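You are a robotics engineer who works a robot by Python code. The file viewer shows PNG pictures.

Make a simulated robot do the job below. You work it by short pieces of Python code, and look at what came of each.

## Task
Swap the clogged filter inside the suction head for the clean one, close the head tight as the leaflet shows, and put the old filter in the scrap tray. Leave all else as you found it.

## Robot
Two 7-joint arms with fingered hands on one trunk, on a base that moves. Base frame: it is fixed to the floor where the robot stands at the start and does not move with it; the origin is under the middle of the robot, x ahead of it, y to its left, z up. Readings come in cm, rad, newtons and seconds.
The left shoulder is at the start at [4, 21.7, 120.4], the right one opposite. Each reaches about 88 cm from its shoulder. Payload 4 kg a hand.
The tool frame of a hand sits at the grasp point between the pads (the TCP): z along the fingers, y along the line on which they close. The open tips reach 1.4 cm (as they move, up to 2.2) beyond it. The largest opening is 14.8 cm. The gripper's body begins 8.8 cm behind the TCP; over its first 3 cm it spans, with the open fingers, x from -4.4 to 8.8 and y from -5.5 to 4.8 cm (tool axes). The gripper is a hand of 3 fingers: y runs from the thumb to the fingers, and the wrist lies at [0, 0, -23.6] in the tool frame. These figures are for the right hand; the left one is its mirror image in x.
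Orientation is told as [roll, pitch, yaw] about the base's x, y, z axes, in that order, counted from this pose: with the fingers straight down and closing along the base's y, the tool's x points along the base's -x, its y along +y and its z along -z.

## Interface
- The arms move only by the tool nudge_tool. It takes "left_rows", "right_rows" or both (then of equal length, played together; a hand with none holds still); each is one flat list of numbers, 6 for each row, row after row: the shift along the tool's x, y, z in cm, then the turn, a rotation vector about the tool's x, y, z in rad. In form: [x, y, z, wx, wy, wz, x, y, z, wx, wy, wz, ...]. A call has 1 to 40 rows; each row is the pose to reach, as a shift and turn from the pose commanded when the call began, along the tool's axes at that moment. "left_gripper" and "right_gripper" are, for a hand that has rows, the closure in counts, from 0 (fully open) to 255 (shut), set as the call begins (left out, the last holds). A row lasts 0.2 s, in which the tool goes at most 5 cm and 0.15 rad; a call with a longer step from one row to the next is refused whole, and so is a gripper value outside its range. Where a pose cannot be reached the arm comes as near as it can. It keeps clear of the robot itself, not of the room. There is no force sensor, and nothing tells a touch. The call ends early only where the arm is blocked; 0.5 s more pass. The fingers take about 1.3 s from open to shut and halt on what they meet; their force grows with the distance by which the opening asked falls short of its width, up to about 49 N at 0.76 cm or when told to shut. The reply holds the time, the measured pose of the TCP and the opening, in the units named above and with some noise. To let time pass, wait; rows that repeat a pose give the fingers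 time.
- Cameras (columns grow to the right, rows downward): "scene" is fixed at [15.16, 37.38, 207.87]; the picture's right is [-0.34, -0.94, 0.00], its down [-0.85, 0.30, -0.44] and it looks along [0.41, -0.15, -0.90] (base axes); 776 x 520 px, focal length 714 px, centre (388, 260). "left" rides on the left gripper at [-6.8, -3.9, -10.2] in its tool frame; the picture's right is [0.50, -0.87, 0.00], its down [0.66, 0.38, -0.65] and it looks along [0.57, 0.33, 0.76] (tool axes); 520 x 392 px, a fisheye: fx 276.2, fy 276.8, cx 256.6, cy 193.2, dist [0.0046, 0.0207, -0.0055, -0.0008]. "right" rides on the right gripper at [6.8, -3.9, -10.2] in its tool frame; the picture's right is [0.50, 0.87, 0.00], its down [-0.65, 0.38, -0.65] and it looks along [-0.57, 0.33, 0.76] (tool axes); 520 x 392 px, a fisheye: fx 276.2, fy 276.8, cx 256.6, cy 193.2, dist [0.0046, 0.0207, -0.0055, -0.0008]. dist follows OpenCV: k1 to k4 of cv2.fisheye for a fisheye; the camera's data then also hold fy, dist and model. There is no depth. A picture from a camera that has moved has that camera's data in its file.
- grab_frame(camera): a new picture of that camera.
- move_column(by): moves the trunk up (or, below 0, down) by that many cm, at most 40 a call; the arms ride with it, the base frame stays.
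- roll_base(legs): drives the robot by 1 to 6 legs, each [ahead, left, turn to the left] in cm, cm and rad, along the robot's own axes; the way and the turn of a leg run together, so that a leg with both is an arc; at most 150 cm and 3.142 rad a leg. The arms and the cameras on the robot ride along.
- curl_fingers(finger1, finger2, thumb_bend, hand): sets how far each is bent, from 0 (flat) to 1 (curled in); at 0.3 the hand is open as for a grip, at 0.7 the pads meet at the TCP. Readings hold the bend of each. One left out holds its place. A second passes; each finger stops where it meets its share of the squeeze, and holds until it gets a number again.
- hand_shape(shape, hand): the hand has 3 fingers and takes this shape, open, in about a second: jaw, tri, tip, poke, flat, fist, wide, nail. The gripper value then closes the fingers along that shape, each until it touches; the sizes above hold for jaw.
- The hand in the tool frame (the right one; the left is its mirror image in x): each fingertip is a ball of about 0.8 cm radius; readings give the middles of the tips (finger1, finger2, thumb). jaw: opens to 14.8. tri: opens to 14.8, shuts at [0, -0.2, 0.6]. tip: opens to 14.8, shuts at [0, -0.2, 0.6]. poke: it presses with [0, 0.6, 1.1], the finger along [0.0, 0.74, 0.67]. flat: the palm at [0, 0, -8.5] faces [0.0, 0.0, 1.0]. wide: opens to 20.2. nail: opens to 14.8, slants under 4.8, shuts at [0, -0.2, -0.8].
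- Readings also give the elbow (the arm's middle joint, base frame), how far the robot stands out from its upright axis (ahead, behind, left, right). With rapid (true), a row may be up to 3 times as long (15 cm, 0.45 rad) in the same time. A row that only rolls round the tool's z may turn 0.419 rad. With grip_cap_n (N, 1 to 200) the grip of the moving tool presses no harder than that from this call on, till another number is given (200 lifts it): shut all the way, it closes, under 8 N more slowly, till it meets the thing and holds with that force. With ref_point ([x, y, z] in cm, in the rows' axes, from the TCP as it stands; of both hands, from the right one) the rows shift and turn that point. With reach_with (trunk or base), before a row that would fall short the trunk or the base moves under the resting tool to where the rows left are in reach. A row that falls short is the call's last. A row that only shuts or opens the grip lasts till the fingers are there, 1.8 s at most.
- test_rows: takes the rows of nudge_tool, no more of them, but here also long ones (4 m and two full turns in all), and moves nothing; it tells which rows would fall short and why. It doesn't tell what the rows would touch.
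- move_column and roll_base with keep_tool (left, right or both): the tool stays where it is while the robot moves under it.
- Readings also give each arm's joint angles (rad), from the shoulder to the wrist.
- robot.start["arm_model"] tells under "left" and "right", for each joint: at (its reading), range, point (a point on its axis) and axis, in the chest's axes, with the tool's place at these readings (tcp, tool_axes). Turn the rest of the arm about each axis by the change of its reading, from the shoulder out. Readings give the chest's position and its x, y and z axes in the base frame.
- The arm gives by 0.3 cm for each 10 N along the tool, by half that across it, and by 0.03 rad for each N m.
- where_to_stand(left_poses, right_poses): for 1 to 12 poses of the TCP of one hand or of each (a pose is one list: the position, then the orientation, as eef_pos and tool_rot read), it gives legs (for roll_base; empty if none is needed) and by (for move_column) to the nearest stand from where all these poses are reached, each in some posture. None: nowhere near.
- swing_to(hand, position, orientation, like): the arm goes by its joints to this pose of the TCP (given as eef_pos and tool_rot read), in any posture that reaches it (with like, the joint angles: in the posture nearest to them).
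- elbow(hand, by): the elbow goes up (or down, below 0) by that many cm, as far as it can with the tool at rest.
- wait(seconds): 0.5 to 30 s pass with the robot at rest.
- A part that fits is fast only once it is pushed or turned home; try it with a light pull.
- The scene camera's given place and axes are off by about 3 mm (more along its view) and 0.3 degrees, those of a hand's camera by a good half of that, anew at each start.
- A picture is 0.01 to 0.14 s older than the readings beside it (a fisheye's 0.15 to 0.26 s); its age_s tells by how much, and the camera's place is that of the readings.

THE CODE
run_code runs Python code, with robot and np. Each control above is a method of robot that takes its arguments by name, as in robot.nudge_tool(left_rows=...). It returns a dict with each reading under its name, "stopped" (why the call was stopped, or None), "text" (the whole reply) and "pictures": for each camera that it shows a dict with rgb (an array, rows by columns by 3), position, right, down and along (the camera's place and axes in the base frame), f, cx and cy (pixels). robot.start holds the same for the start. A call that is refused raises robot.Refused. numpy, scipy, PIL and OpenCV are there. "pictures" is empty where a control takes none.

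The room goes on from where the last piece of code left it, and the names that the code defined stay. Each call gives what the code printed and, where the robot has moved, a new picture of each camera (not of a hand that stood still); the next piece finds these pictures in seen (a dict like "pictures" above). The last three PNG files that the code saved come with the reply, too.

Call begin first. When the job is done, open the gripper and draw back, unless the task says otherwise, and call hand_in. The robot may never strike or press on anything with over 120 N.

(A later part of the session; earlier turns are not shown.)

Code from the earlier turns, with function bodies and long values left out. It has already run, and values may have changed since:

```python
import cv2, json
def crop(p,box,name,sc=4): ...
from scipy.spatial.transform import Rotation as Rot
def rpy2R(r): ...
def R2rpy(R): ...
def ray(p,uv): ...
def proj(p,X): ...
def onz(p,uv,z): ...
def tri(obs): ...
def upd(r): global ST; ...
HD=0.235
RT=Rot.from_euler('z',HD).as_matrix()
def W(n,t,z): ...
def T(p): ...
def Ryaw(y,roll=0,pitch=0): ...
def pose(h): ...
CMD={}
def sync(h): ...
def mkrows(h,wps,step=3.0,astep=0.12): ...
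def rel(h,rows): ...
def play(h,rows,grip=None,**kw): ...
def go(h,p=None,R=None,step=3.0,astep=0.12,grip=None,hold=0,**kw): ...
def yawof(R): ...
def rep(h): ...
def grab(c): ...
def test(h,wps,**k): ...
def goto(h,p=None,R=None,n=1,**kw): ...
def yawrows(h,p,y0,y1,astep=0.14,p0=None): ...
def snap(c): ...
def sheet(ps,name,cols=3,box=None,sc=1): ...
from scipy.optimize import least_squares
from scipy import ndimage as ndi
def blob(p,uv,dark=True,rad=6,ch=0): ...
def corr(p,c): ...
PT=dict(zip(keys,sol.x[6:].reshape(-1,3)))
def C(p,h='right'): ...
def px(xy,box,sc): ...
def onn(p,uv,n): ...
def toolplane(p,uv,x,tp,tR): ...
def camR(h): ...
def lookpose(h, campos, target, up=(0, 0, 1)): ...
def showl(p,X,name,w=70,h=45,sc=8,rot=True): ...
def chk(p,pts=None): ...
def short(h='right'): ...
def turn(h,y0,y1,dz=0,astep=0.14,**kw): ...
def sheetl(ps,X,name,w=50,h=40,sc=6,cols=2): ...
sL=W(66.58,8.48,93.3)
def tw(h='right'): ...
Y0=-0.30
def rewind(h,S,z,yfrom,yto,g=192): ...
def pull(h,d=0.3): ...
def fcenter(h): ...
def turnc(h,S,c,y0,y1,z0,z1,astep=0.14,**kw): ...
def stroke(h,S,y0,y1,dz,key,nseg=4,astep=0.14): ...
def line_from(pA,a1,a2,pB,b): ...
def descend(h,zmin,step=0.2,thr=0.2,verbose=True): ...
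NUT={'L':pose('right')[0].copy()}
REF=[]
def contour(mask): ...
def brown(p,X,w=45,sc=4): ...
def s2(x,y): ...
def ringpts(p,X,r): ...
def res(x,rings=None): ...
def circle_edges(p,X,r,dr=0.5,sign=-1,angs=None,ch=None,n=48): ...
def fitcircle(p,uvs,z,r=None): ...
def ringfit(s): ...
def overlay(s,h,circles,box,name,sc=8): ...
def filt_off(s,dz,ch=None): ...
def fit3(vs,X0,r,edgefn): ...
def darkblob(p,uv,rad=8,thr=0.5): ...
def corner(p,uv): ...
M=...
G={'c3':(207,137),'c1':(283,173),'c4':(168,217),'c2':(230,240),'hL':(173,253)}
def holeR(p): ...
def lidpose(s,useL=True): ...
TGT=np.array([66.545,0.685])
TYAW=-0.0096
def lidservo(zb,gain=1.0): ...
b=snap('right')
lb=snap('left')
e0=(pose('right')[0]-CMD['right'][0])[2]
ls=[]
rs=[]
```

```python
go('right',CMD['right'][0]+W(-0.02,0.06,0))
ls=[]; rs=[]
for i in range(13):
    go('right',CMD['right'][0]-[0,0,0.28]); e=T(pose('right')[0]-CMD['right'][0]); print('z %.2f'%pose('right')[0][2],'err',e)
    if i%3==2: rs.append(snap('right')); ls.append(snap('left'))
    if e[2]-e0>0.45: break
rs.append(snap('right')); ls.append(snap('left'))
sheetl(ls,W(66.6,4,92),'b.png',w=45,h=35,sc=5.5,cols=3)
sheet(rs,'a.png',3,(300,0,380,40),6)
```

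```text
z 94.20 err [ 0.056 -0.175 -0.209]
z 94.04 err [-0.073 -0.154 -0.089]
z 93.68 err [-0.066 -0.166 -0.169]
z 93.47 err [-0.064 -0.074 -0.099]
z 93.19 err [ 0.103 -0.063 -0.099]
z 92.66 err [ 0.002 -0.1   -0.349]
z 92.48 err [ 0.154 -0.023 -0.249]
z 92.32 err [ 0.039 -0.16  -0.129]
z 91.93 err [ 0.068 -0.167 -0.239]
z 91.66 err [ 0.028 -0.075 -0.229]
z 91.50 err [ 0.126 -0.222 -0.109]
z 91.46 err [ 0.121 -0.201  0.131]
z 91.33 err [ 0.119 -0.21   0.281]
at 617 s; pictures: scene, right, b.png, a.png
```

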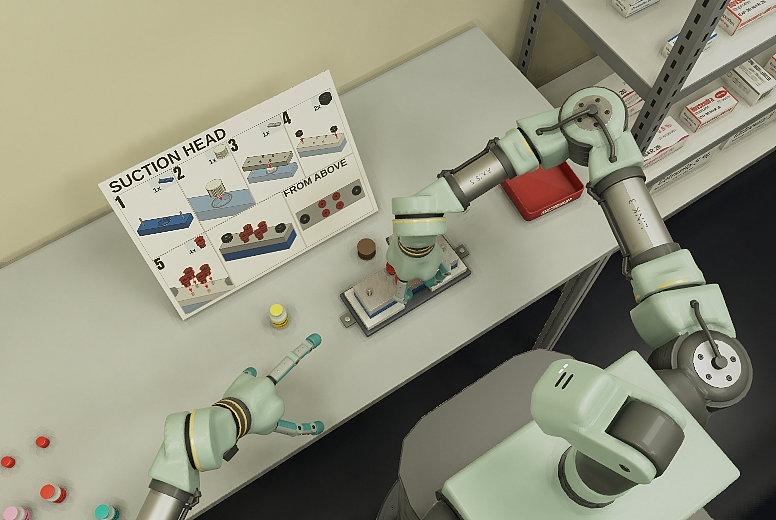

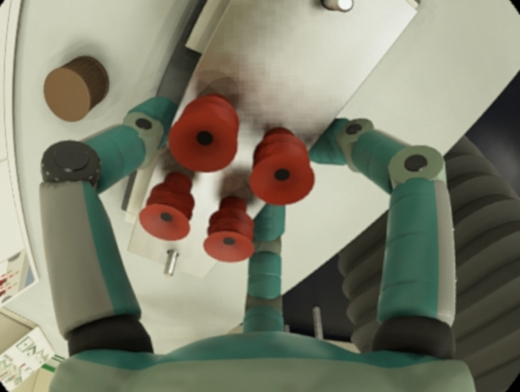

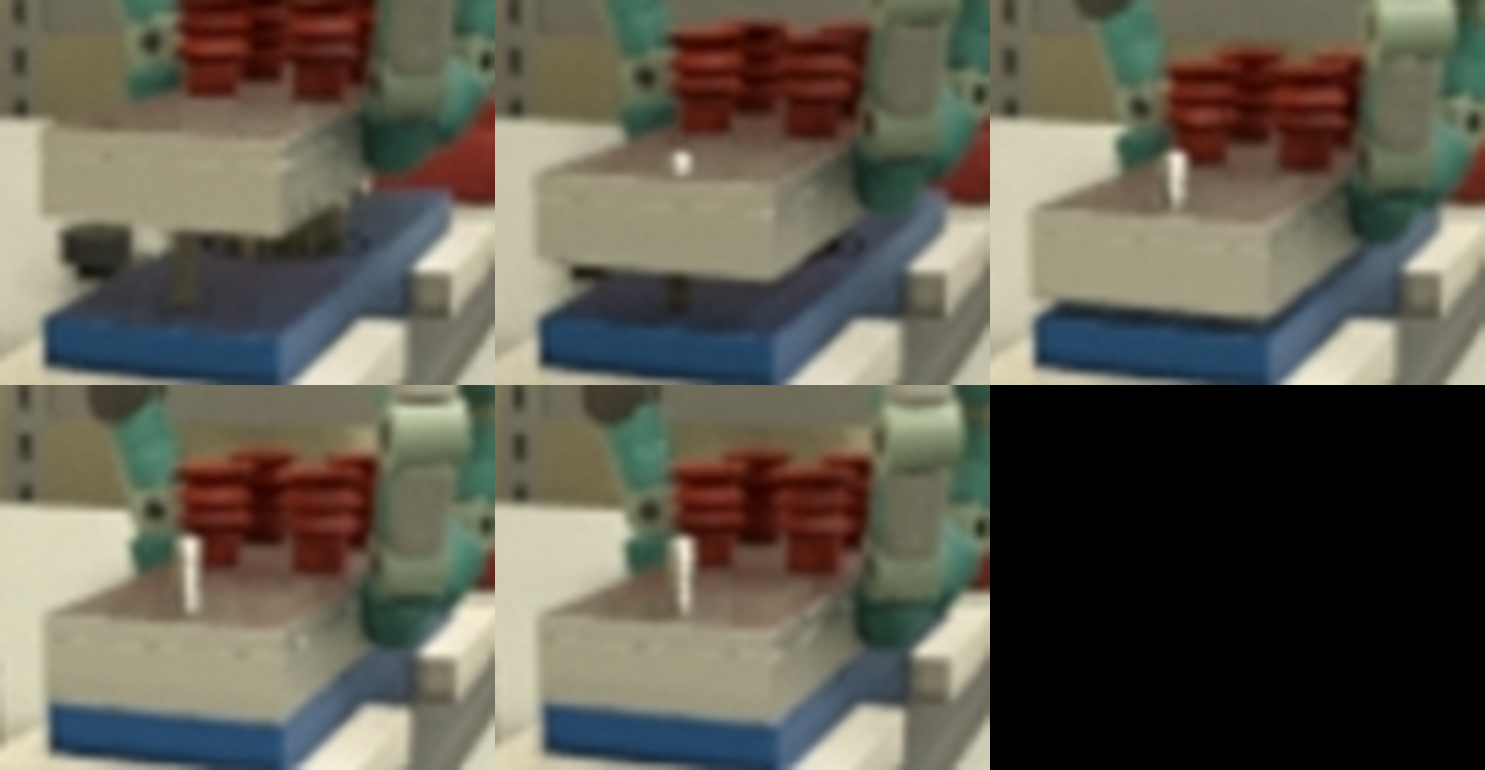

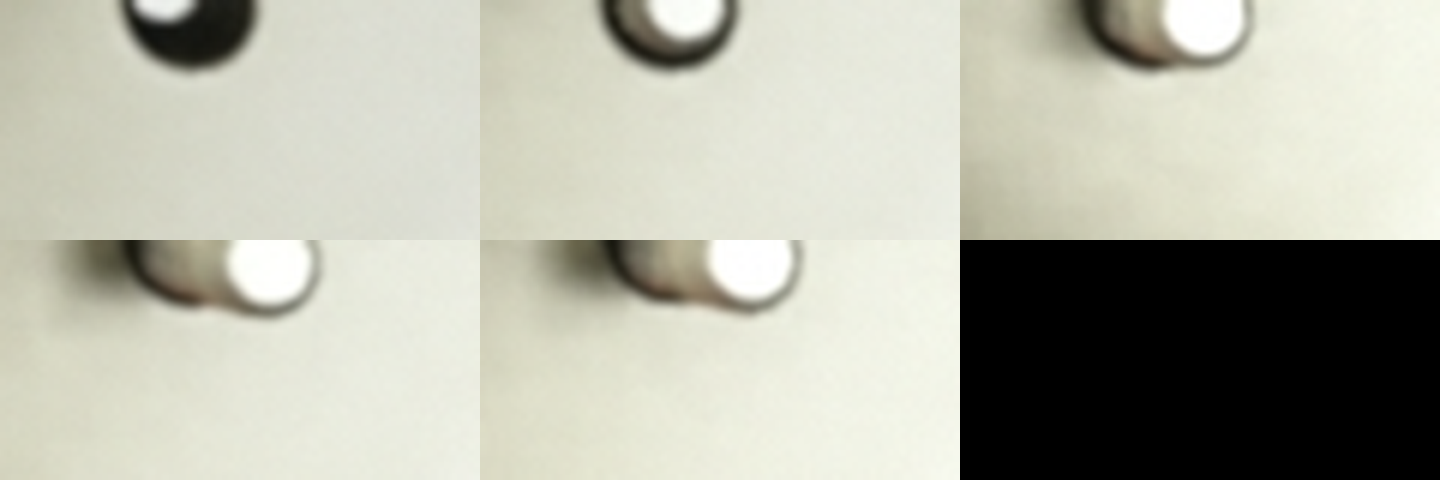

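```python
go('right',CMD['right'][0]+W(0.08,-0.1,0.4)); short()
go('right',grip=70,hold=3); short()
go('right',CMD['right'][0]+[0,0,3],step=0.8); go('right',CMD['right'][0]+[0,0,5]); sync('right')
play('right',yawrows('right',W(66.6,0.7,100),np.pi/2,-0.52),grip=0); y=-0.52; sync('right')
c2=snap('right'); chk(c2); crop(c2,(110,20,410,190),'a.png',5)
showl(snap('left'),W(66.6,2,92),'b.png',w=60,h=40,sc=9)
```

```text
T [65.003  0.498 91.36 ] err [ 0.064 -0.137 -0.089] yaw 1.560 yerr -0.002 gap 6.44 [[2.44, 1.63, 0.3], [-2.01, 1.56, 0.36], [0.0, -4.93, 0.68]] q7 1.054
T [65.103  0.443 91.17 ] err [ 0.164 -0.192 -0.279] yaw 1.560 yerr -0.002 gap 10.91 [[5.33, 3.12, 0.55], [-5.3, 3.07, 0.58], [-0.03, -6.18, 0.55]] q7 1.054
c1 px [223.623  95.891] dT [-0.005 -0.086  0.   ] 63
c2 px [290.935  96.429] dT [-0.001 -0.099  0.   ] 59
c3 px [225.759 135.926] dT [-0.023 -0.086  0.   ] 62
c4 px [287.904 136.405] dT [-0.011 -0.094  0.   ] 63
sR px [150.065 109.112] dT [-0.503  0.36   0.   ] 19
sL px [363.287 110.214] dT [-0.546 -0.551  0.   ] 34
at 626 s; pictures: scene, right, a.png, b.png
```

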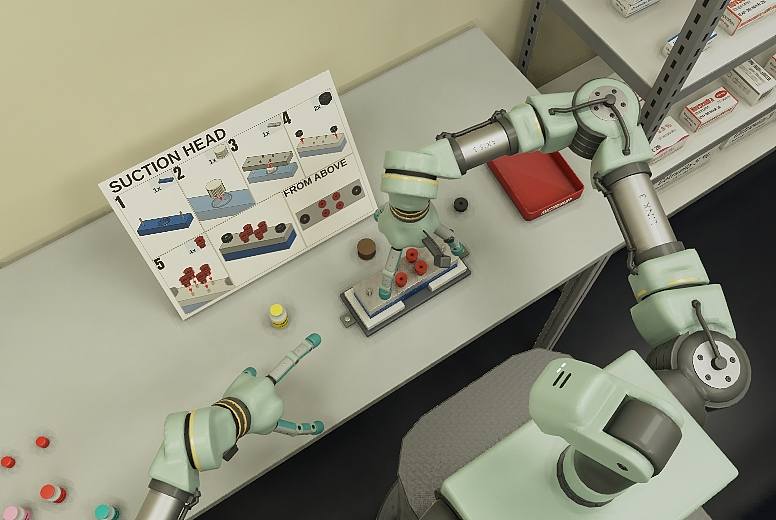

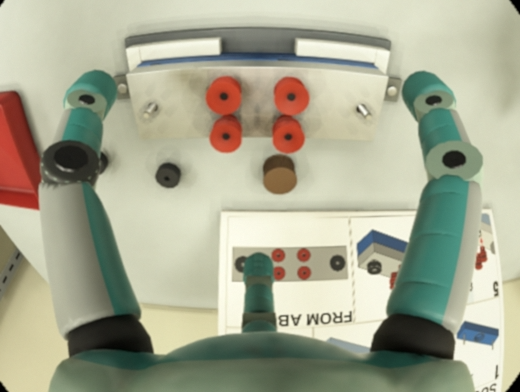

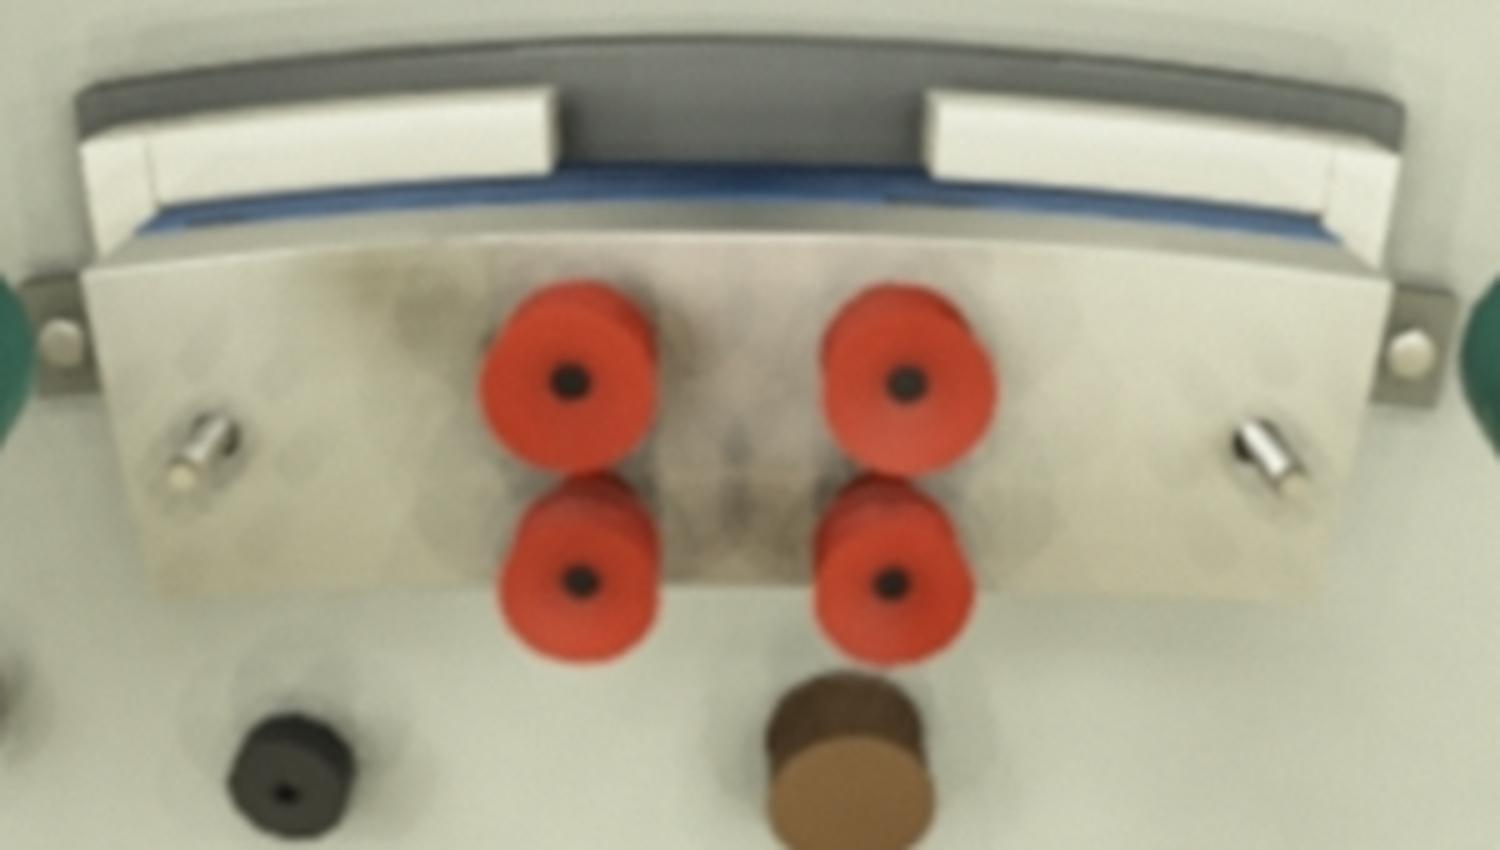

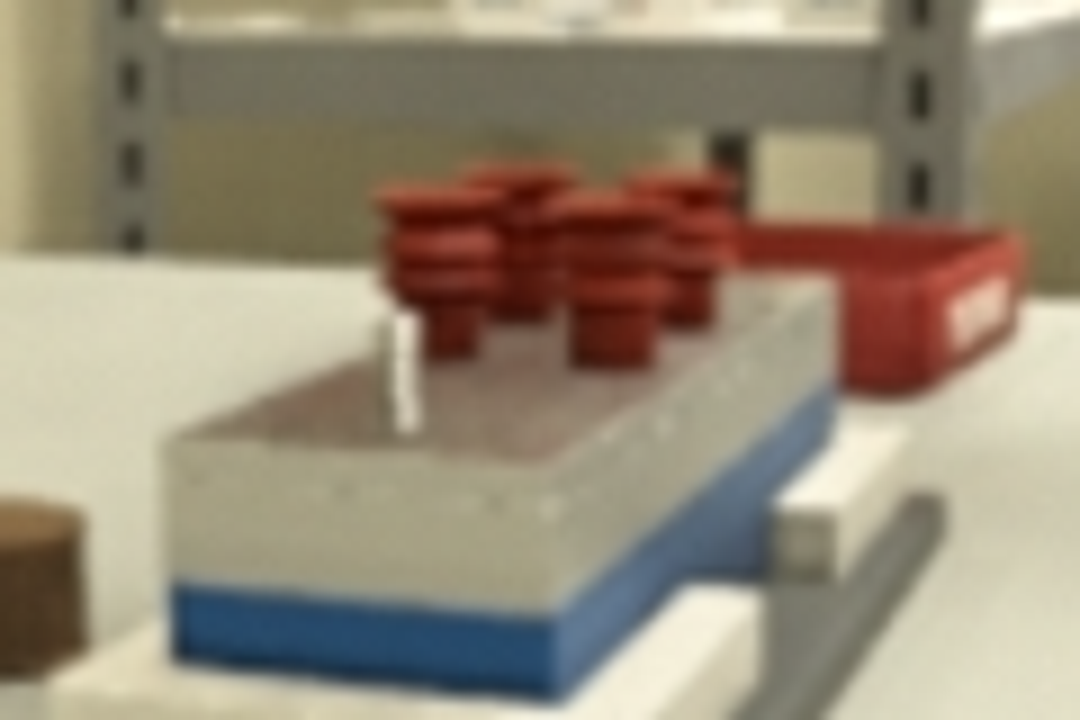

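```python
def nutfit(s,X,h='right',half=1.75,show=None):
    p=C(s,h); o=np.array(p['position']); a0=np.arctan2(X[1]-o[1],X[0]-o[0]); X=np.array(X,float)
    for it in range(2):
        ed=circle_edges(p,X,1.38,0.45 if it==0 else 0.2,sign=1,angs=a0+np.linspace(-half,half,70),ch=1)
        Q=np.array([onz(p,u,X[2]) for u,d in ed])[:,:2]
        best=None
        for ph in np.linspace(0,np.pi/6,6,endpoint=False):
            def f(x):
                d=Q-x[:2]; a=np.arctan2(d[:,1],d[:,0]); b=(a-x[2]+np.pi/12)%(np.pi/6)-np.pi/12
                return np.linalg.norm(d,axis=1)*np.cos(b)-x[3]
            so=least_squares(f,[X[0],X[1],ph,1.35],loss='cauchy',f_scale=0.02)
            if best is None or so.cost<best.cost: best=so
        X=np.array([best.x[0],best.x[1],X[2]])
    ph=(best.x[2]-HD)%(np.pi/6)   # heading of a flat's normal in the table frame = hand yaw for a grip on flats (mod 30 deg)
    return X,ph,best.x[3],np.median(np.abs(best.fun))
def nearyaw(ph,y): return ph+np.round((y-ph)/(np.pi/6))*(np.pi/6)
X=NUT['L'].copy(); X[2]=87.6
go('right',[X[0],X[1],98],Ryaw(Y0),grip=186); sync('right')
goto('right',[X[0],X[1],90.3],Ryaw(Y0),step=2); s_=snap('right')
X,ph,r,e=nutfit(s_,X); print(T(X),ph,r,e,nearyaw(ph,-0.25))
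crop(s_,(200,80,320,200),'a.png',7)
```

```text
[76.58 -9.05 87.6 ] 0.06988733055344126 1.334265616141185 0.004783334972752962 -0.45371144504485755
at 631 s; pictures: scene, right, a.png
```

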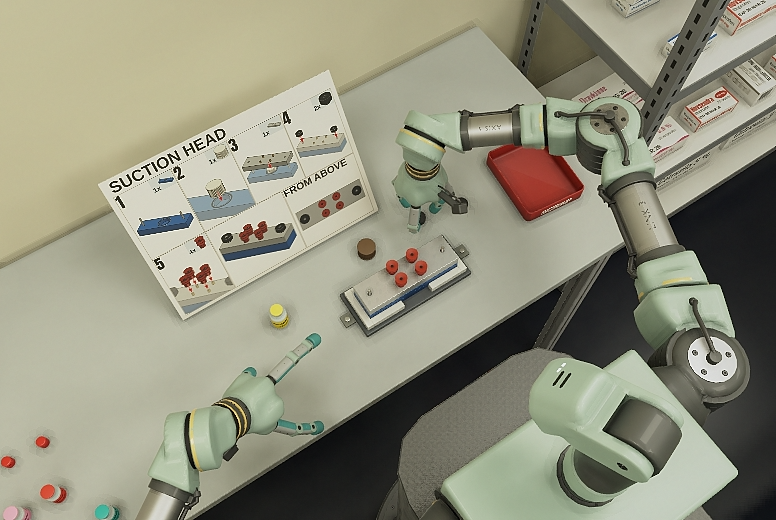

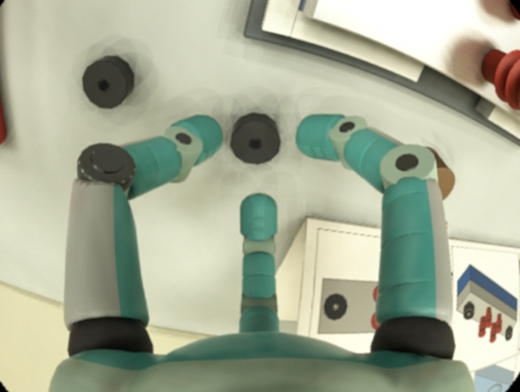

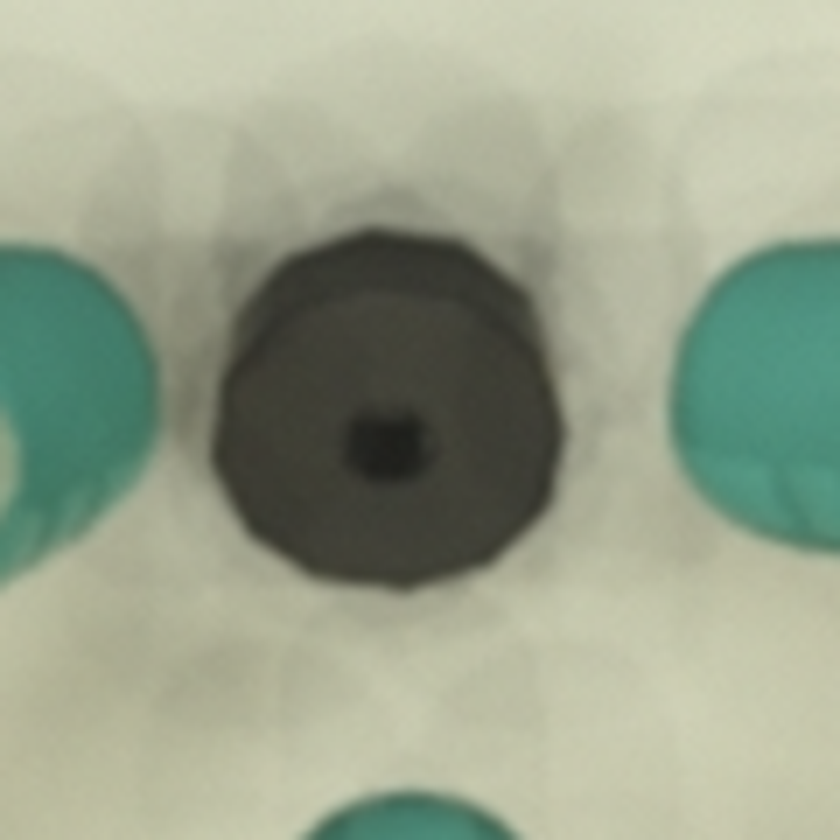

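```python
def picknut(X,yy):
    goto('right',[X[0],X[1],89.3],Ryaw(yy),grip=192)
    goto('right',[X[0],X[1],87.6],Ryaw(yy),step=0.6); short()
    a=snap('right')
    go('right',grip=255,hold=3,grip_cap_n=12); short(); b=snap('right')
    go('right',CMD['right'][0]+[0,0,2],step=0.6); short(); c=snap('right')
    sheet([a,b,c],'a.png',3,(190,100,330,230),4); return c
y=nearyaw(ph,0); held=picknut(X,y)
go('right',CMD['right'][0]+[0,0,9],step=2); sync('right')
YT=4.94
play('right',yawrows('right',W(70,-1,98.6),y,2.4)); play('right',yawrows('right',[sL[0],sL[1],98.6],2.4,YT)); y=YT; sync('right')
goto('right',[sL[0],sL[1],97.2],Ryaw(y),step=1); short()
a=snap('right'); crop(a,(190,80,330,220),'b.png',7); showl(snap('left'),W(66.6,8,94),'c.png',w=40,h=35,sc=10)
```

```text
T [76.603 -9.117 87.51 ] err [ 0.022 -0.067 -0.09 ] yaw 0.072 yerr 0.002 gap 3.7 [[2.33, 1.34, 0.6], [-2.27, 1.28, 0.63], [0.03, -2.6, 0.67]] q7 1.976
T [76.566 -9.057 87.47 ] err [-0.015 -0.007 -0.13 ] yaw 0.072 yerr 0.002 gap 2.5 [[1.61, 1.01, 0.54], [-1.58, 0.89, 0.49], [0.0, -1.8, 0.57]] q7 1.977
T [76.706 -8.987 89.44 ] err [ 0.125  0.062 -0.16 ] yaw 0.072 yerr 0.002 gap 2.5 [[1.61, 1.01, 0.54], [-1.58, 0.89, 0.49], [0.0, -1.8, 0.57]] q7 1.969
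T [66.83   8.431 97.15 ] err [ 0.25  -0.049 -0.05 ] yaw -1.347 yerr -0.004 gap 2.43 [[1.75, 0.93, 0.49], [-1.58, 0.89, 0.49], [0.0, -1.8, 0.57]] q7 -2.367
at 651 s; pictures: scene, right, a.png, b.png, c.png
```

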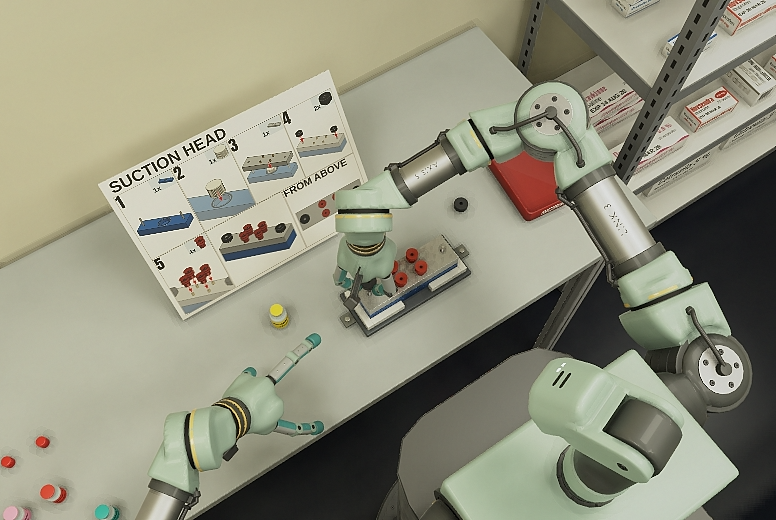

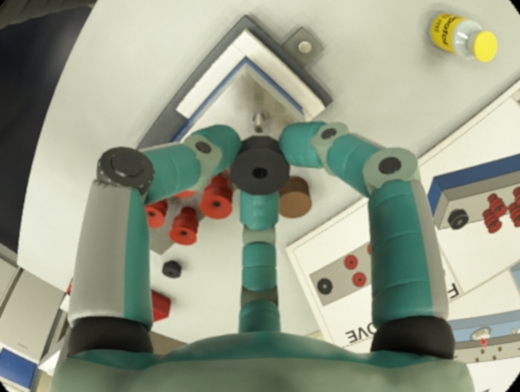

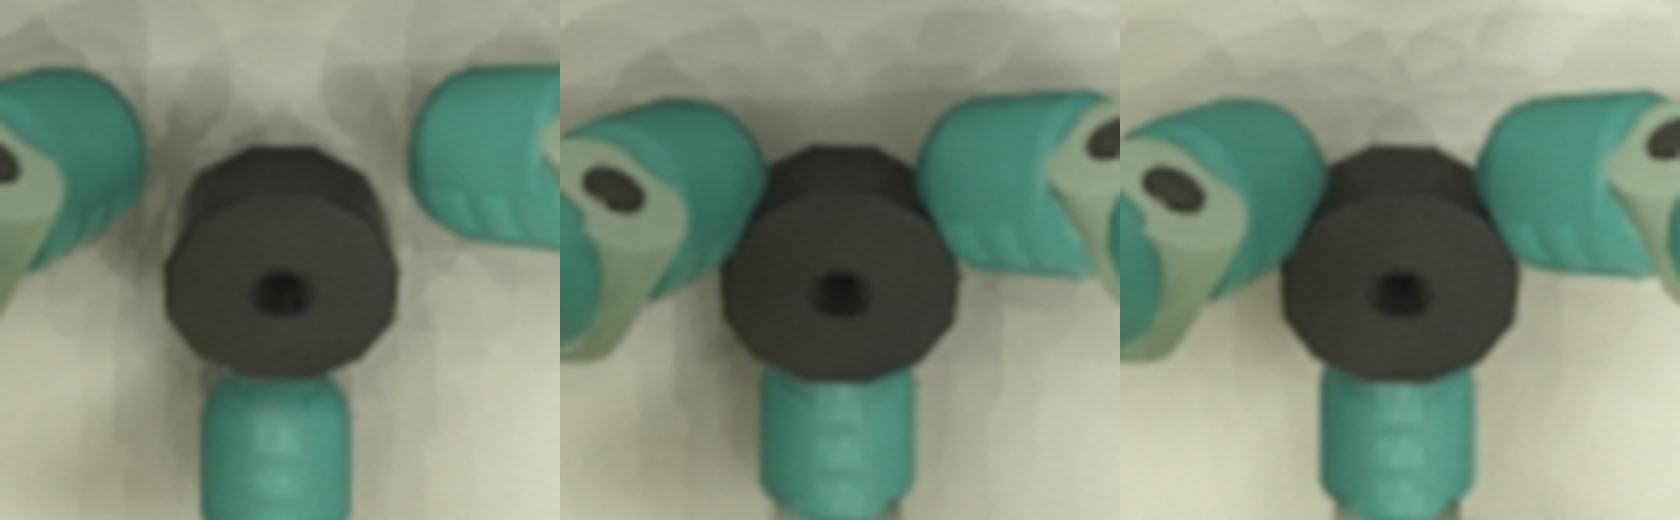

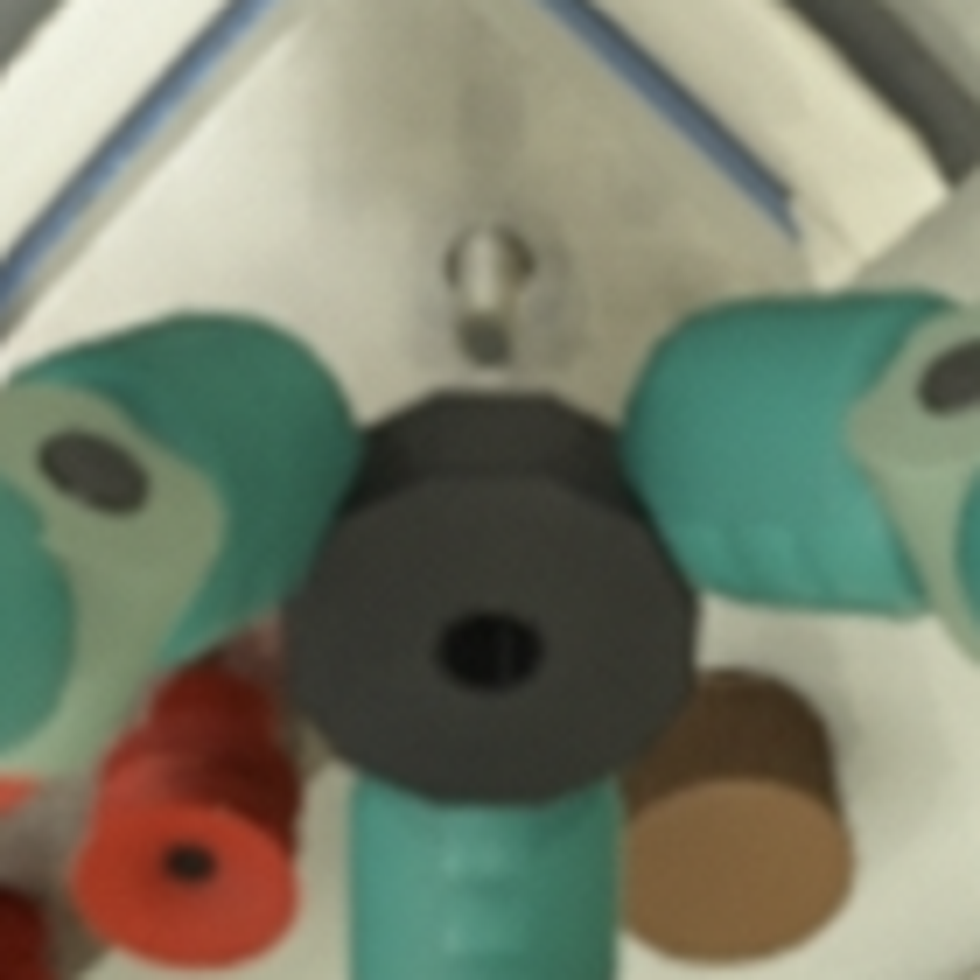

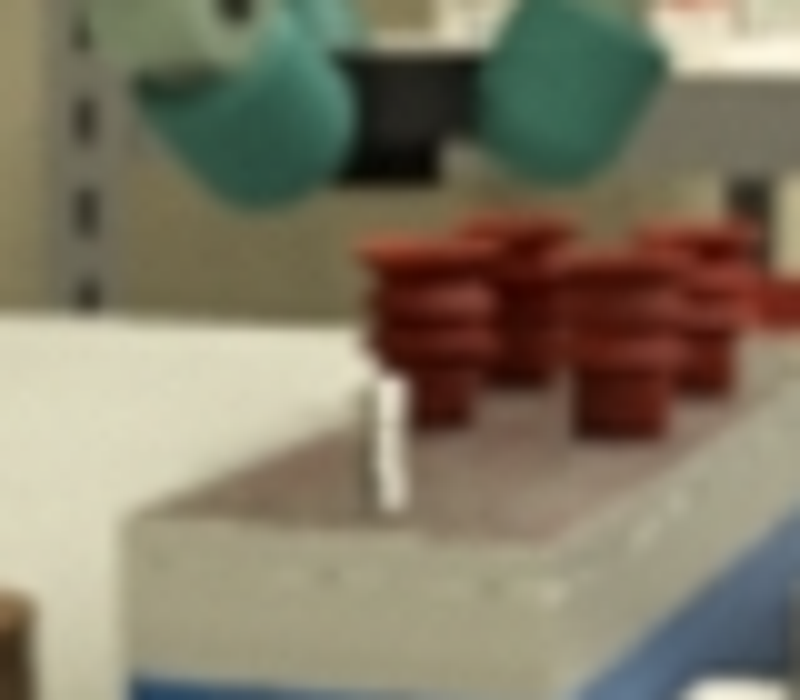

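```python
def nutoff(s,uvs,uvh):
    p=C(s); S=onz(p,uvs,93.28); Hh=onz(p,darkblob(s,uvh,rad=10,thr=0.6),s['tcp'][0][2]+0.08)
    print('stud',T(S),'hole',T(Hh),'tcp',T(s['tcp'][0]),'off',T(Hh-S)[:2]); return S,Hh
S,Hh=nutoff(a,(259.2,128.2),(259.5,172.5))
print('stud base',T(onz(C(a),px((489,268),(190,80),7),91.7)))
```

```text
stud [66.545  8.485 93.28 ] hole [66.699  8.317 97.23 ] tcp [66.83   8.431 97.15 ] off [ 0.154 -0.168]
stud base [66.611  8.434 91.7  ]
at 651 s; pictures: none, as the robot has not moved
```

```python
go('right',CMD['right'][0]+W(-0.15,0.15,0),hold=1); a=snap('right'); short()
def studtip(s,S0):
    uv=proj(C(s),S0); b=blob(s,uv,dark=True,rad=3); return b[0]
uvs=studtip(a,W(66.55,8.48,93.28)); print(uvs); S,Hh=nutoff(a,uvs,(259.5,172.5))
crop(a,(220,100,300,190),'a.png',9)
go('right',CMD['right'][0]-[0,0,1.9],step=0.5,hold=1); short(); b=snap('right'); crop(b,(220,100,300,190),'b.png',9)
showl(snap('left'),W(66.6,8.5,93),'c.png',w=25,h=20,sc=16)
```

```text
T [66.638  8.446 97.16 ] err [ 0.208 -0.184 -0.04 ] yaw -1.345 yerr -0.002 gap 2.43 [[1.75, 0.93, 0.49], [-1.58, 0.89, 0.49], [0.0, -1.8, 0.57]] q7 -2.361
[257.131 130.909]
stud [66.459  8.643 93.28 ] hole [66.551  8.701 97.24 ] tcp [66.638  8.446 97.16 ] off [0.092 0.058]
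T [66.658  8.616 95.43 ] err [ 0.228 -0.014  0.13 ] yaw -1.341 yerr 0.002 gap 2.43 [[1.75, 0.93, 0.49], [-1.58, 0.89, 0.49], [0.0, -1.8, 0.57]] q7 -2.34
at 655 s; pictures: scene, right, a.png, b.png, c.png
```

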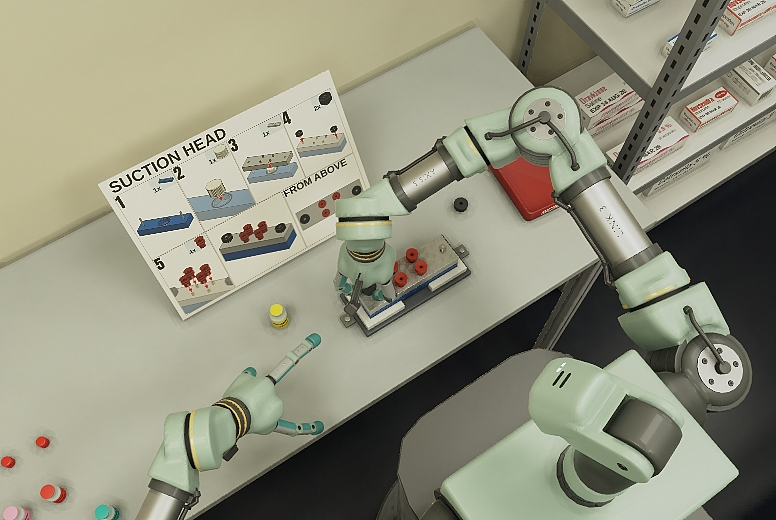

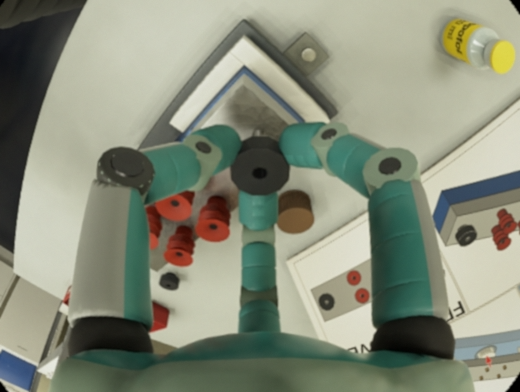

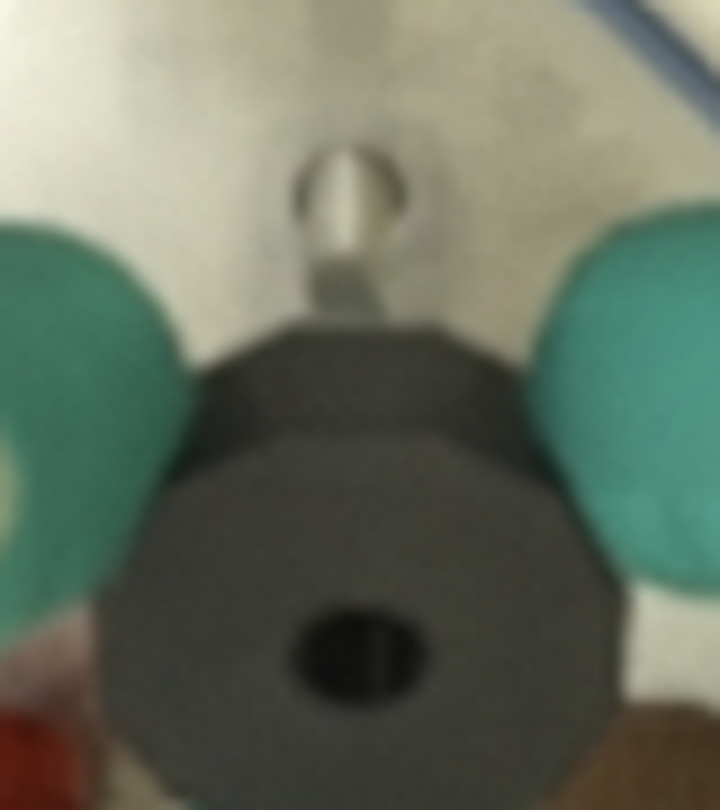

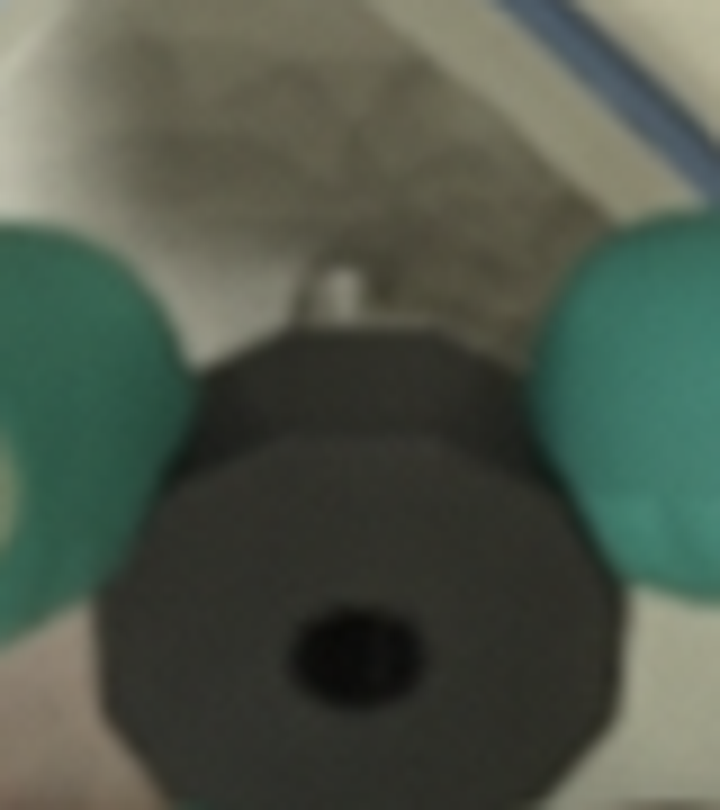

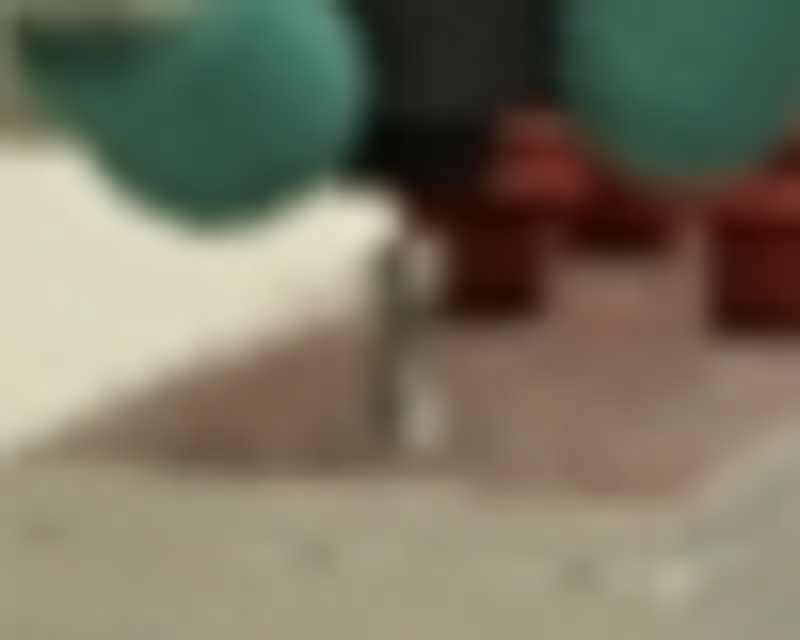

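```python
go('right',CMD['right'][0]+W(-0.06,-0.06,0))
e0=0.05
for i in range(11):
    go('right',CMD['right'][0]-[0,0,0.18]); e=T(pose('right')[0]-CMD['right'][0]); print('z %.2f'%pose('right')[0][2],'err',e)
    if e[2]-e0>0.22: break
short(); b=snap('right'); crop(b,(220,100,300,210),'b.png',7)
showl(snap('left'),W(66.6,8.5,93),'c.png',w=25,h=20,sc=16)
```

```text
z 95.22 err [ 0.136 -0.247  0.1  ]
z 95.11 err [ 0.211 -0.234  0.17 ]
z 95.09 err [ 0.196 -0.21   0.33 ]
T [66.566  8.36  95.09 ] err [ 0.196 -0.21   0.33 ] yaw -1.342 yerr 0.001 gap 2.43 [[1.55, 1.01, 0.47], [-1.64, 0.92, 0.43], [0.0, -1.8, 0.57]] q7 -2.33
at 659 s; pictures: scene, right, b.png, c.png
```

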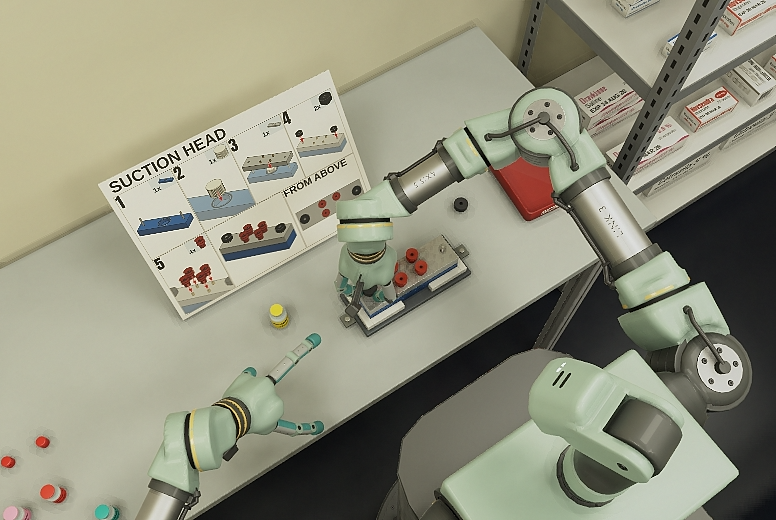

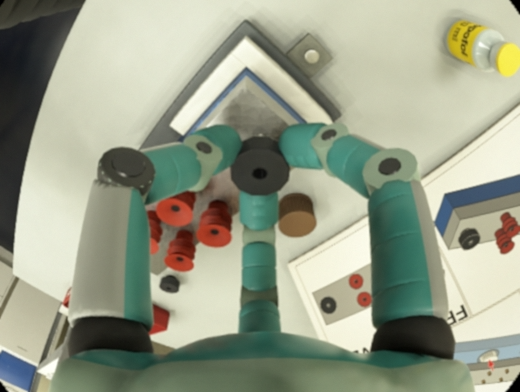

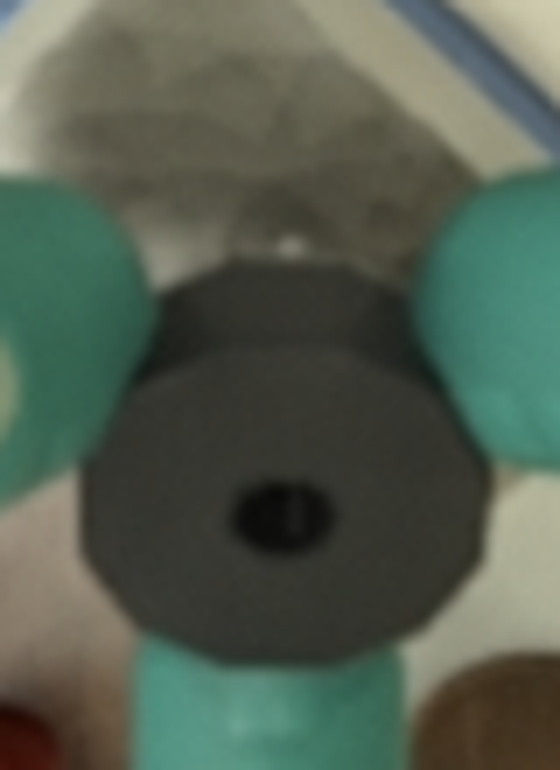

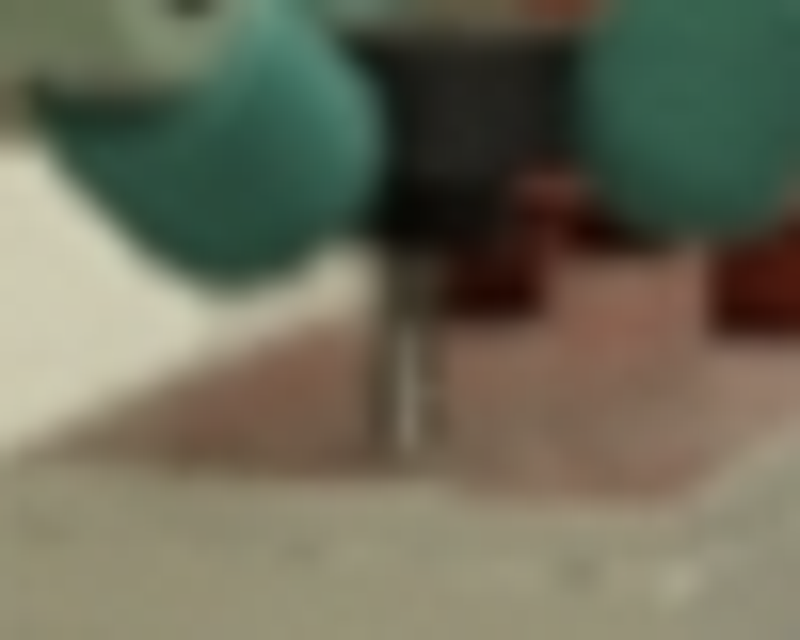

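```python
base=CMD['right'][0].copy(); base[2]+=0.1
found=False
for dn,dt in [(0,0.1),(0,0.2),(0.08,0.14),(-0.08,0.14),(-0.1,0.05),(0.1,0.05)]:
    go('right',base+W(dn,dt,0.35)); go('right',base+W(dn,dt,0),step=0.15,hold=1); short()
    if pose('right')[0][2]<94.99:
        found=True; break
print(found)
b=snap('right'); crop(b,(220,100,300,210),'b.png',7)
showl(snap('left'),W(66.6,8.5,93),'c.png',w=25,h=20,sc=16)
```

```text
T [66.458  8.468 95.09 ] err [ 0.088 -0.202  0.23 ] yaw -1.342 yerr 0.001 gap 2.39 [[1.55, 1.01, 0.47], [-1.63, 0.92, 0.54], [0.0, -1.8, 0.57]] q7 -2.332
T [66.665  8.645 94.83 ] err [ 0.295 -0.125 -0.03 ] yaw -1.342 yerr 0.001 gap 2.38 [[1.7, 0.82, 0.46], [-1.63, 0.92, 0.54], [0.0, -1.8, 0.57]] q7 -2.334
True
at 663 s; pictures: scene, b.png, c.png
```

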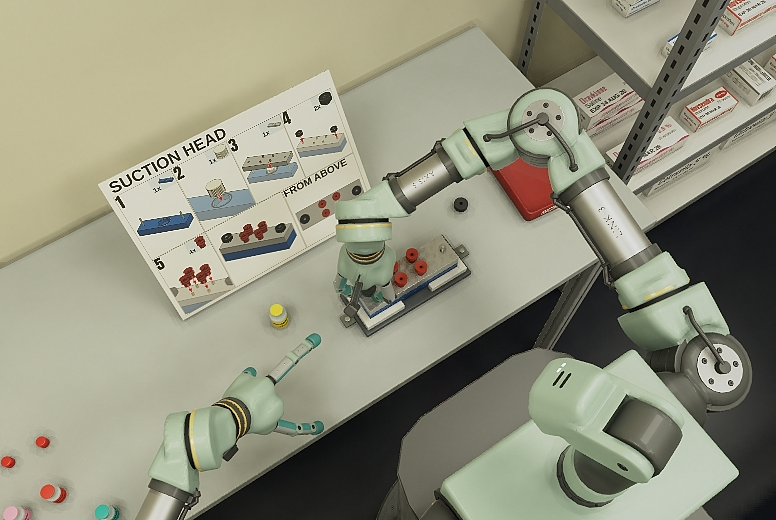

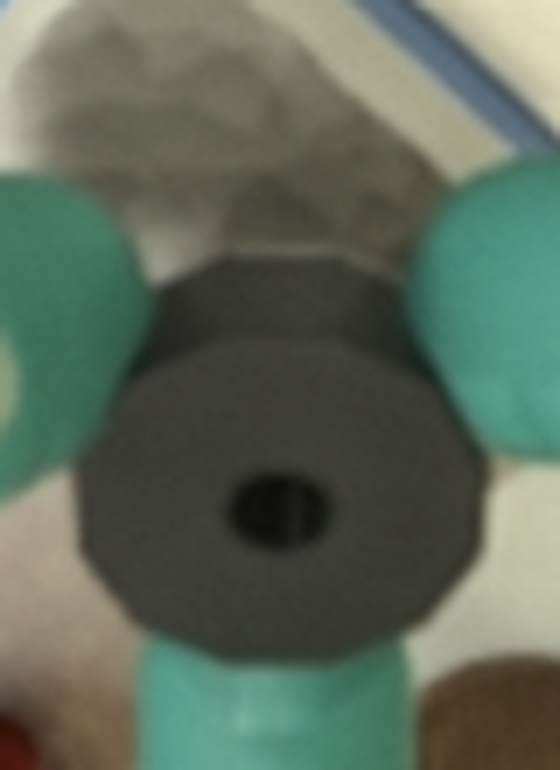

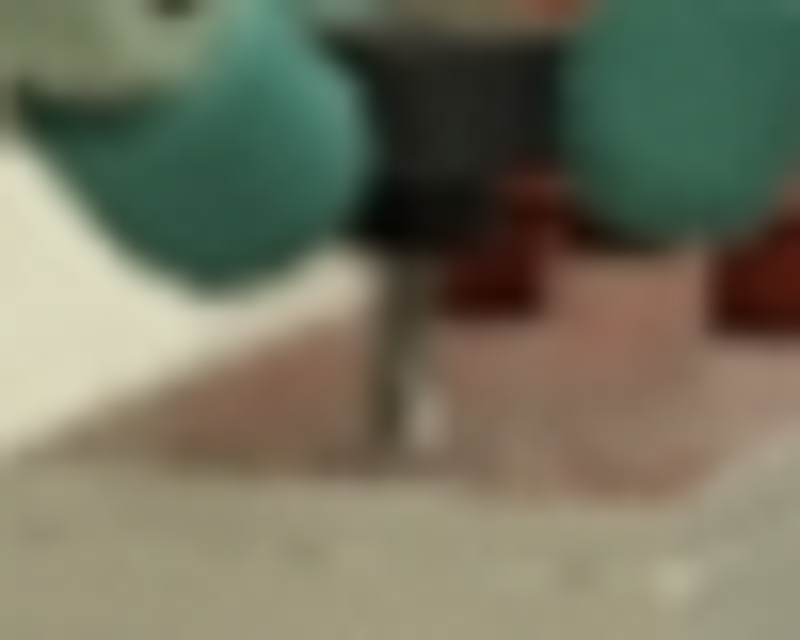

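```python
for i in range(8):
    go('right',CMD['right'][0]-[0,0,0.18]); e=T(pose('right')[0]-CMD['right'][0]); print('z %.2f'%pose('right')[0][2],'err',e)
    if e[2]>0.24: break
short(); b=snap('right'); crop(b,(220,100,300,210),'b.png',7)
showl(snap('left'),W(66.6,8.5,93),'c.png',w=25,h=20,sc=16)
```

```text
z 94.79 err [ 0.278 -0.111  0.11 ]
z 94.87 err [ 0.144 -0.243  0.37 ]
T [66.514  8.527 94.87 ] err [ 0.144 -0.243  0.37 ] yaw -1.345 yerr -0.002 gap 2.39 [[1.7, 0.82, 0.46], [-1.55, 1.02, 0.56], [0.0, -1.8, 0.57]] q7 -2.328
at 664 s; pictures: scene, b.png, c.png
```

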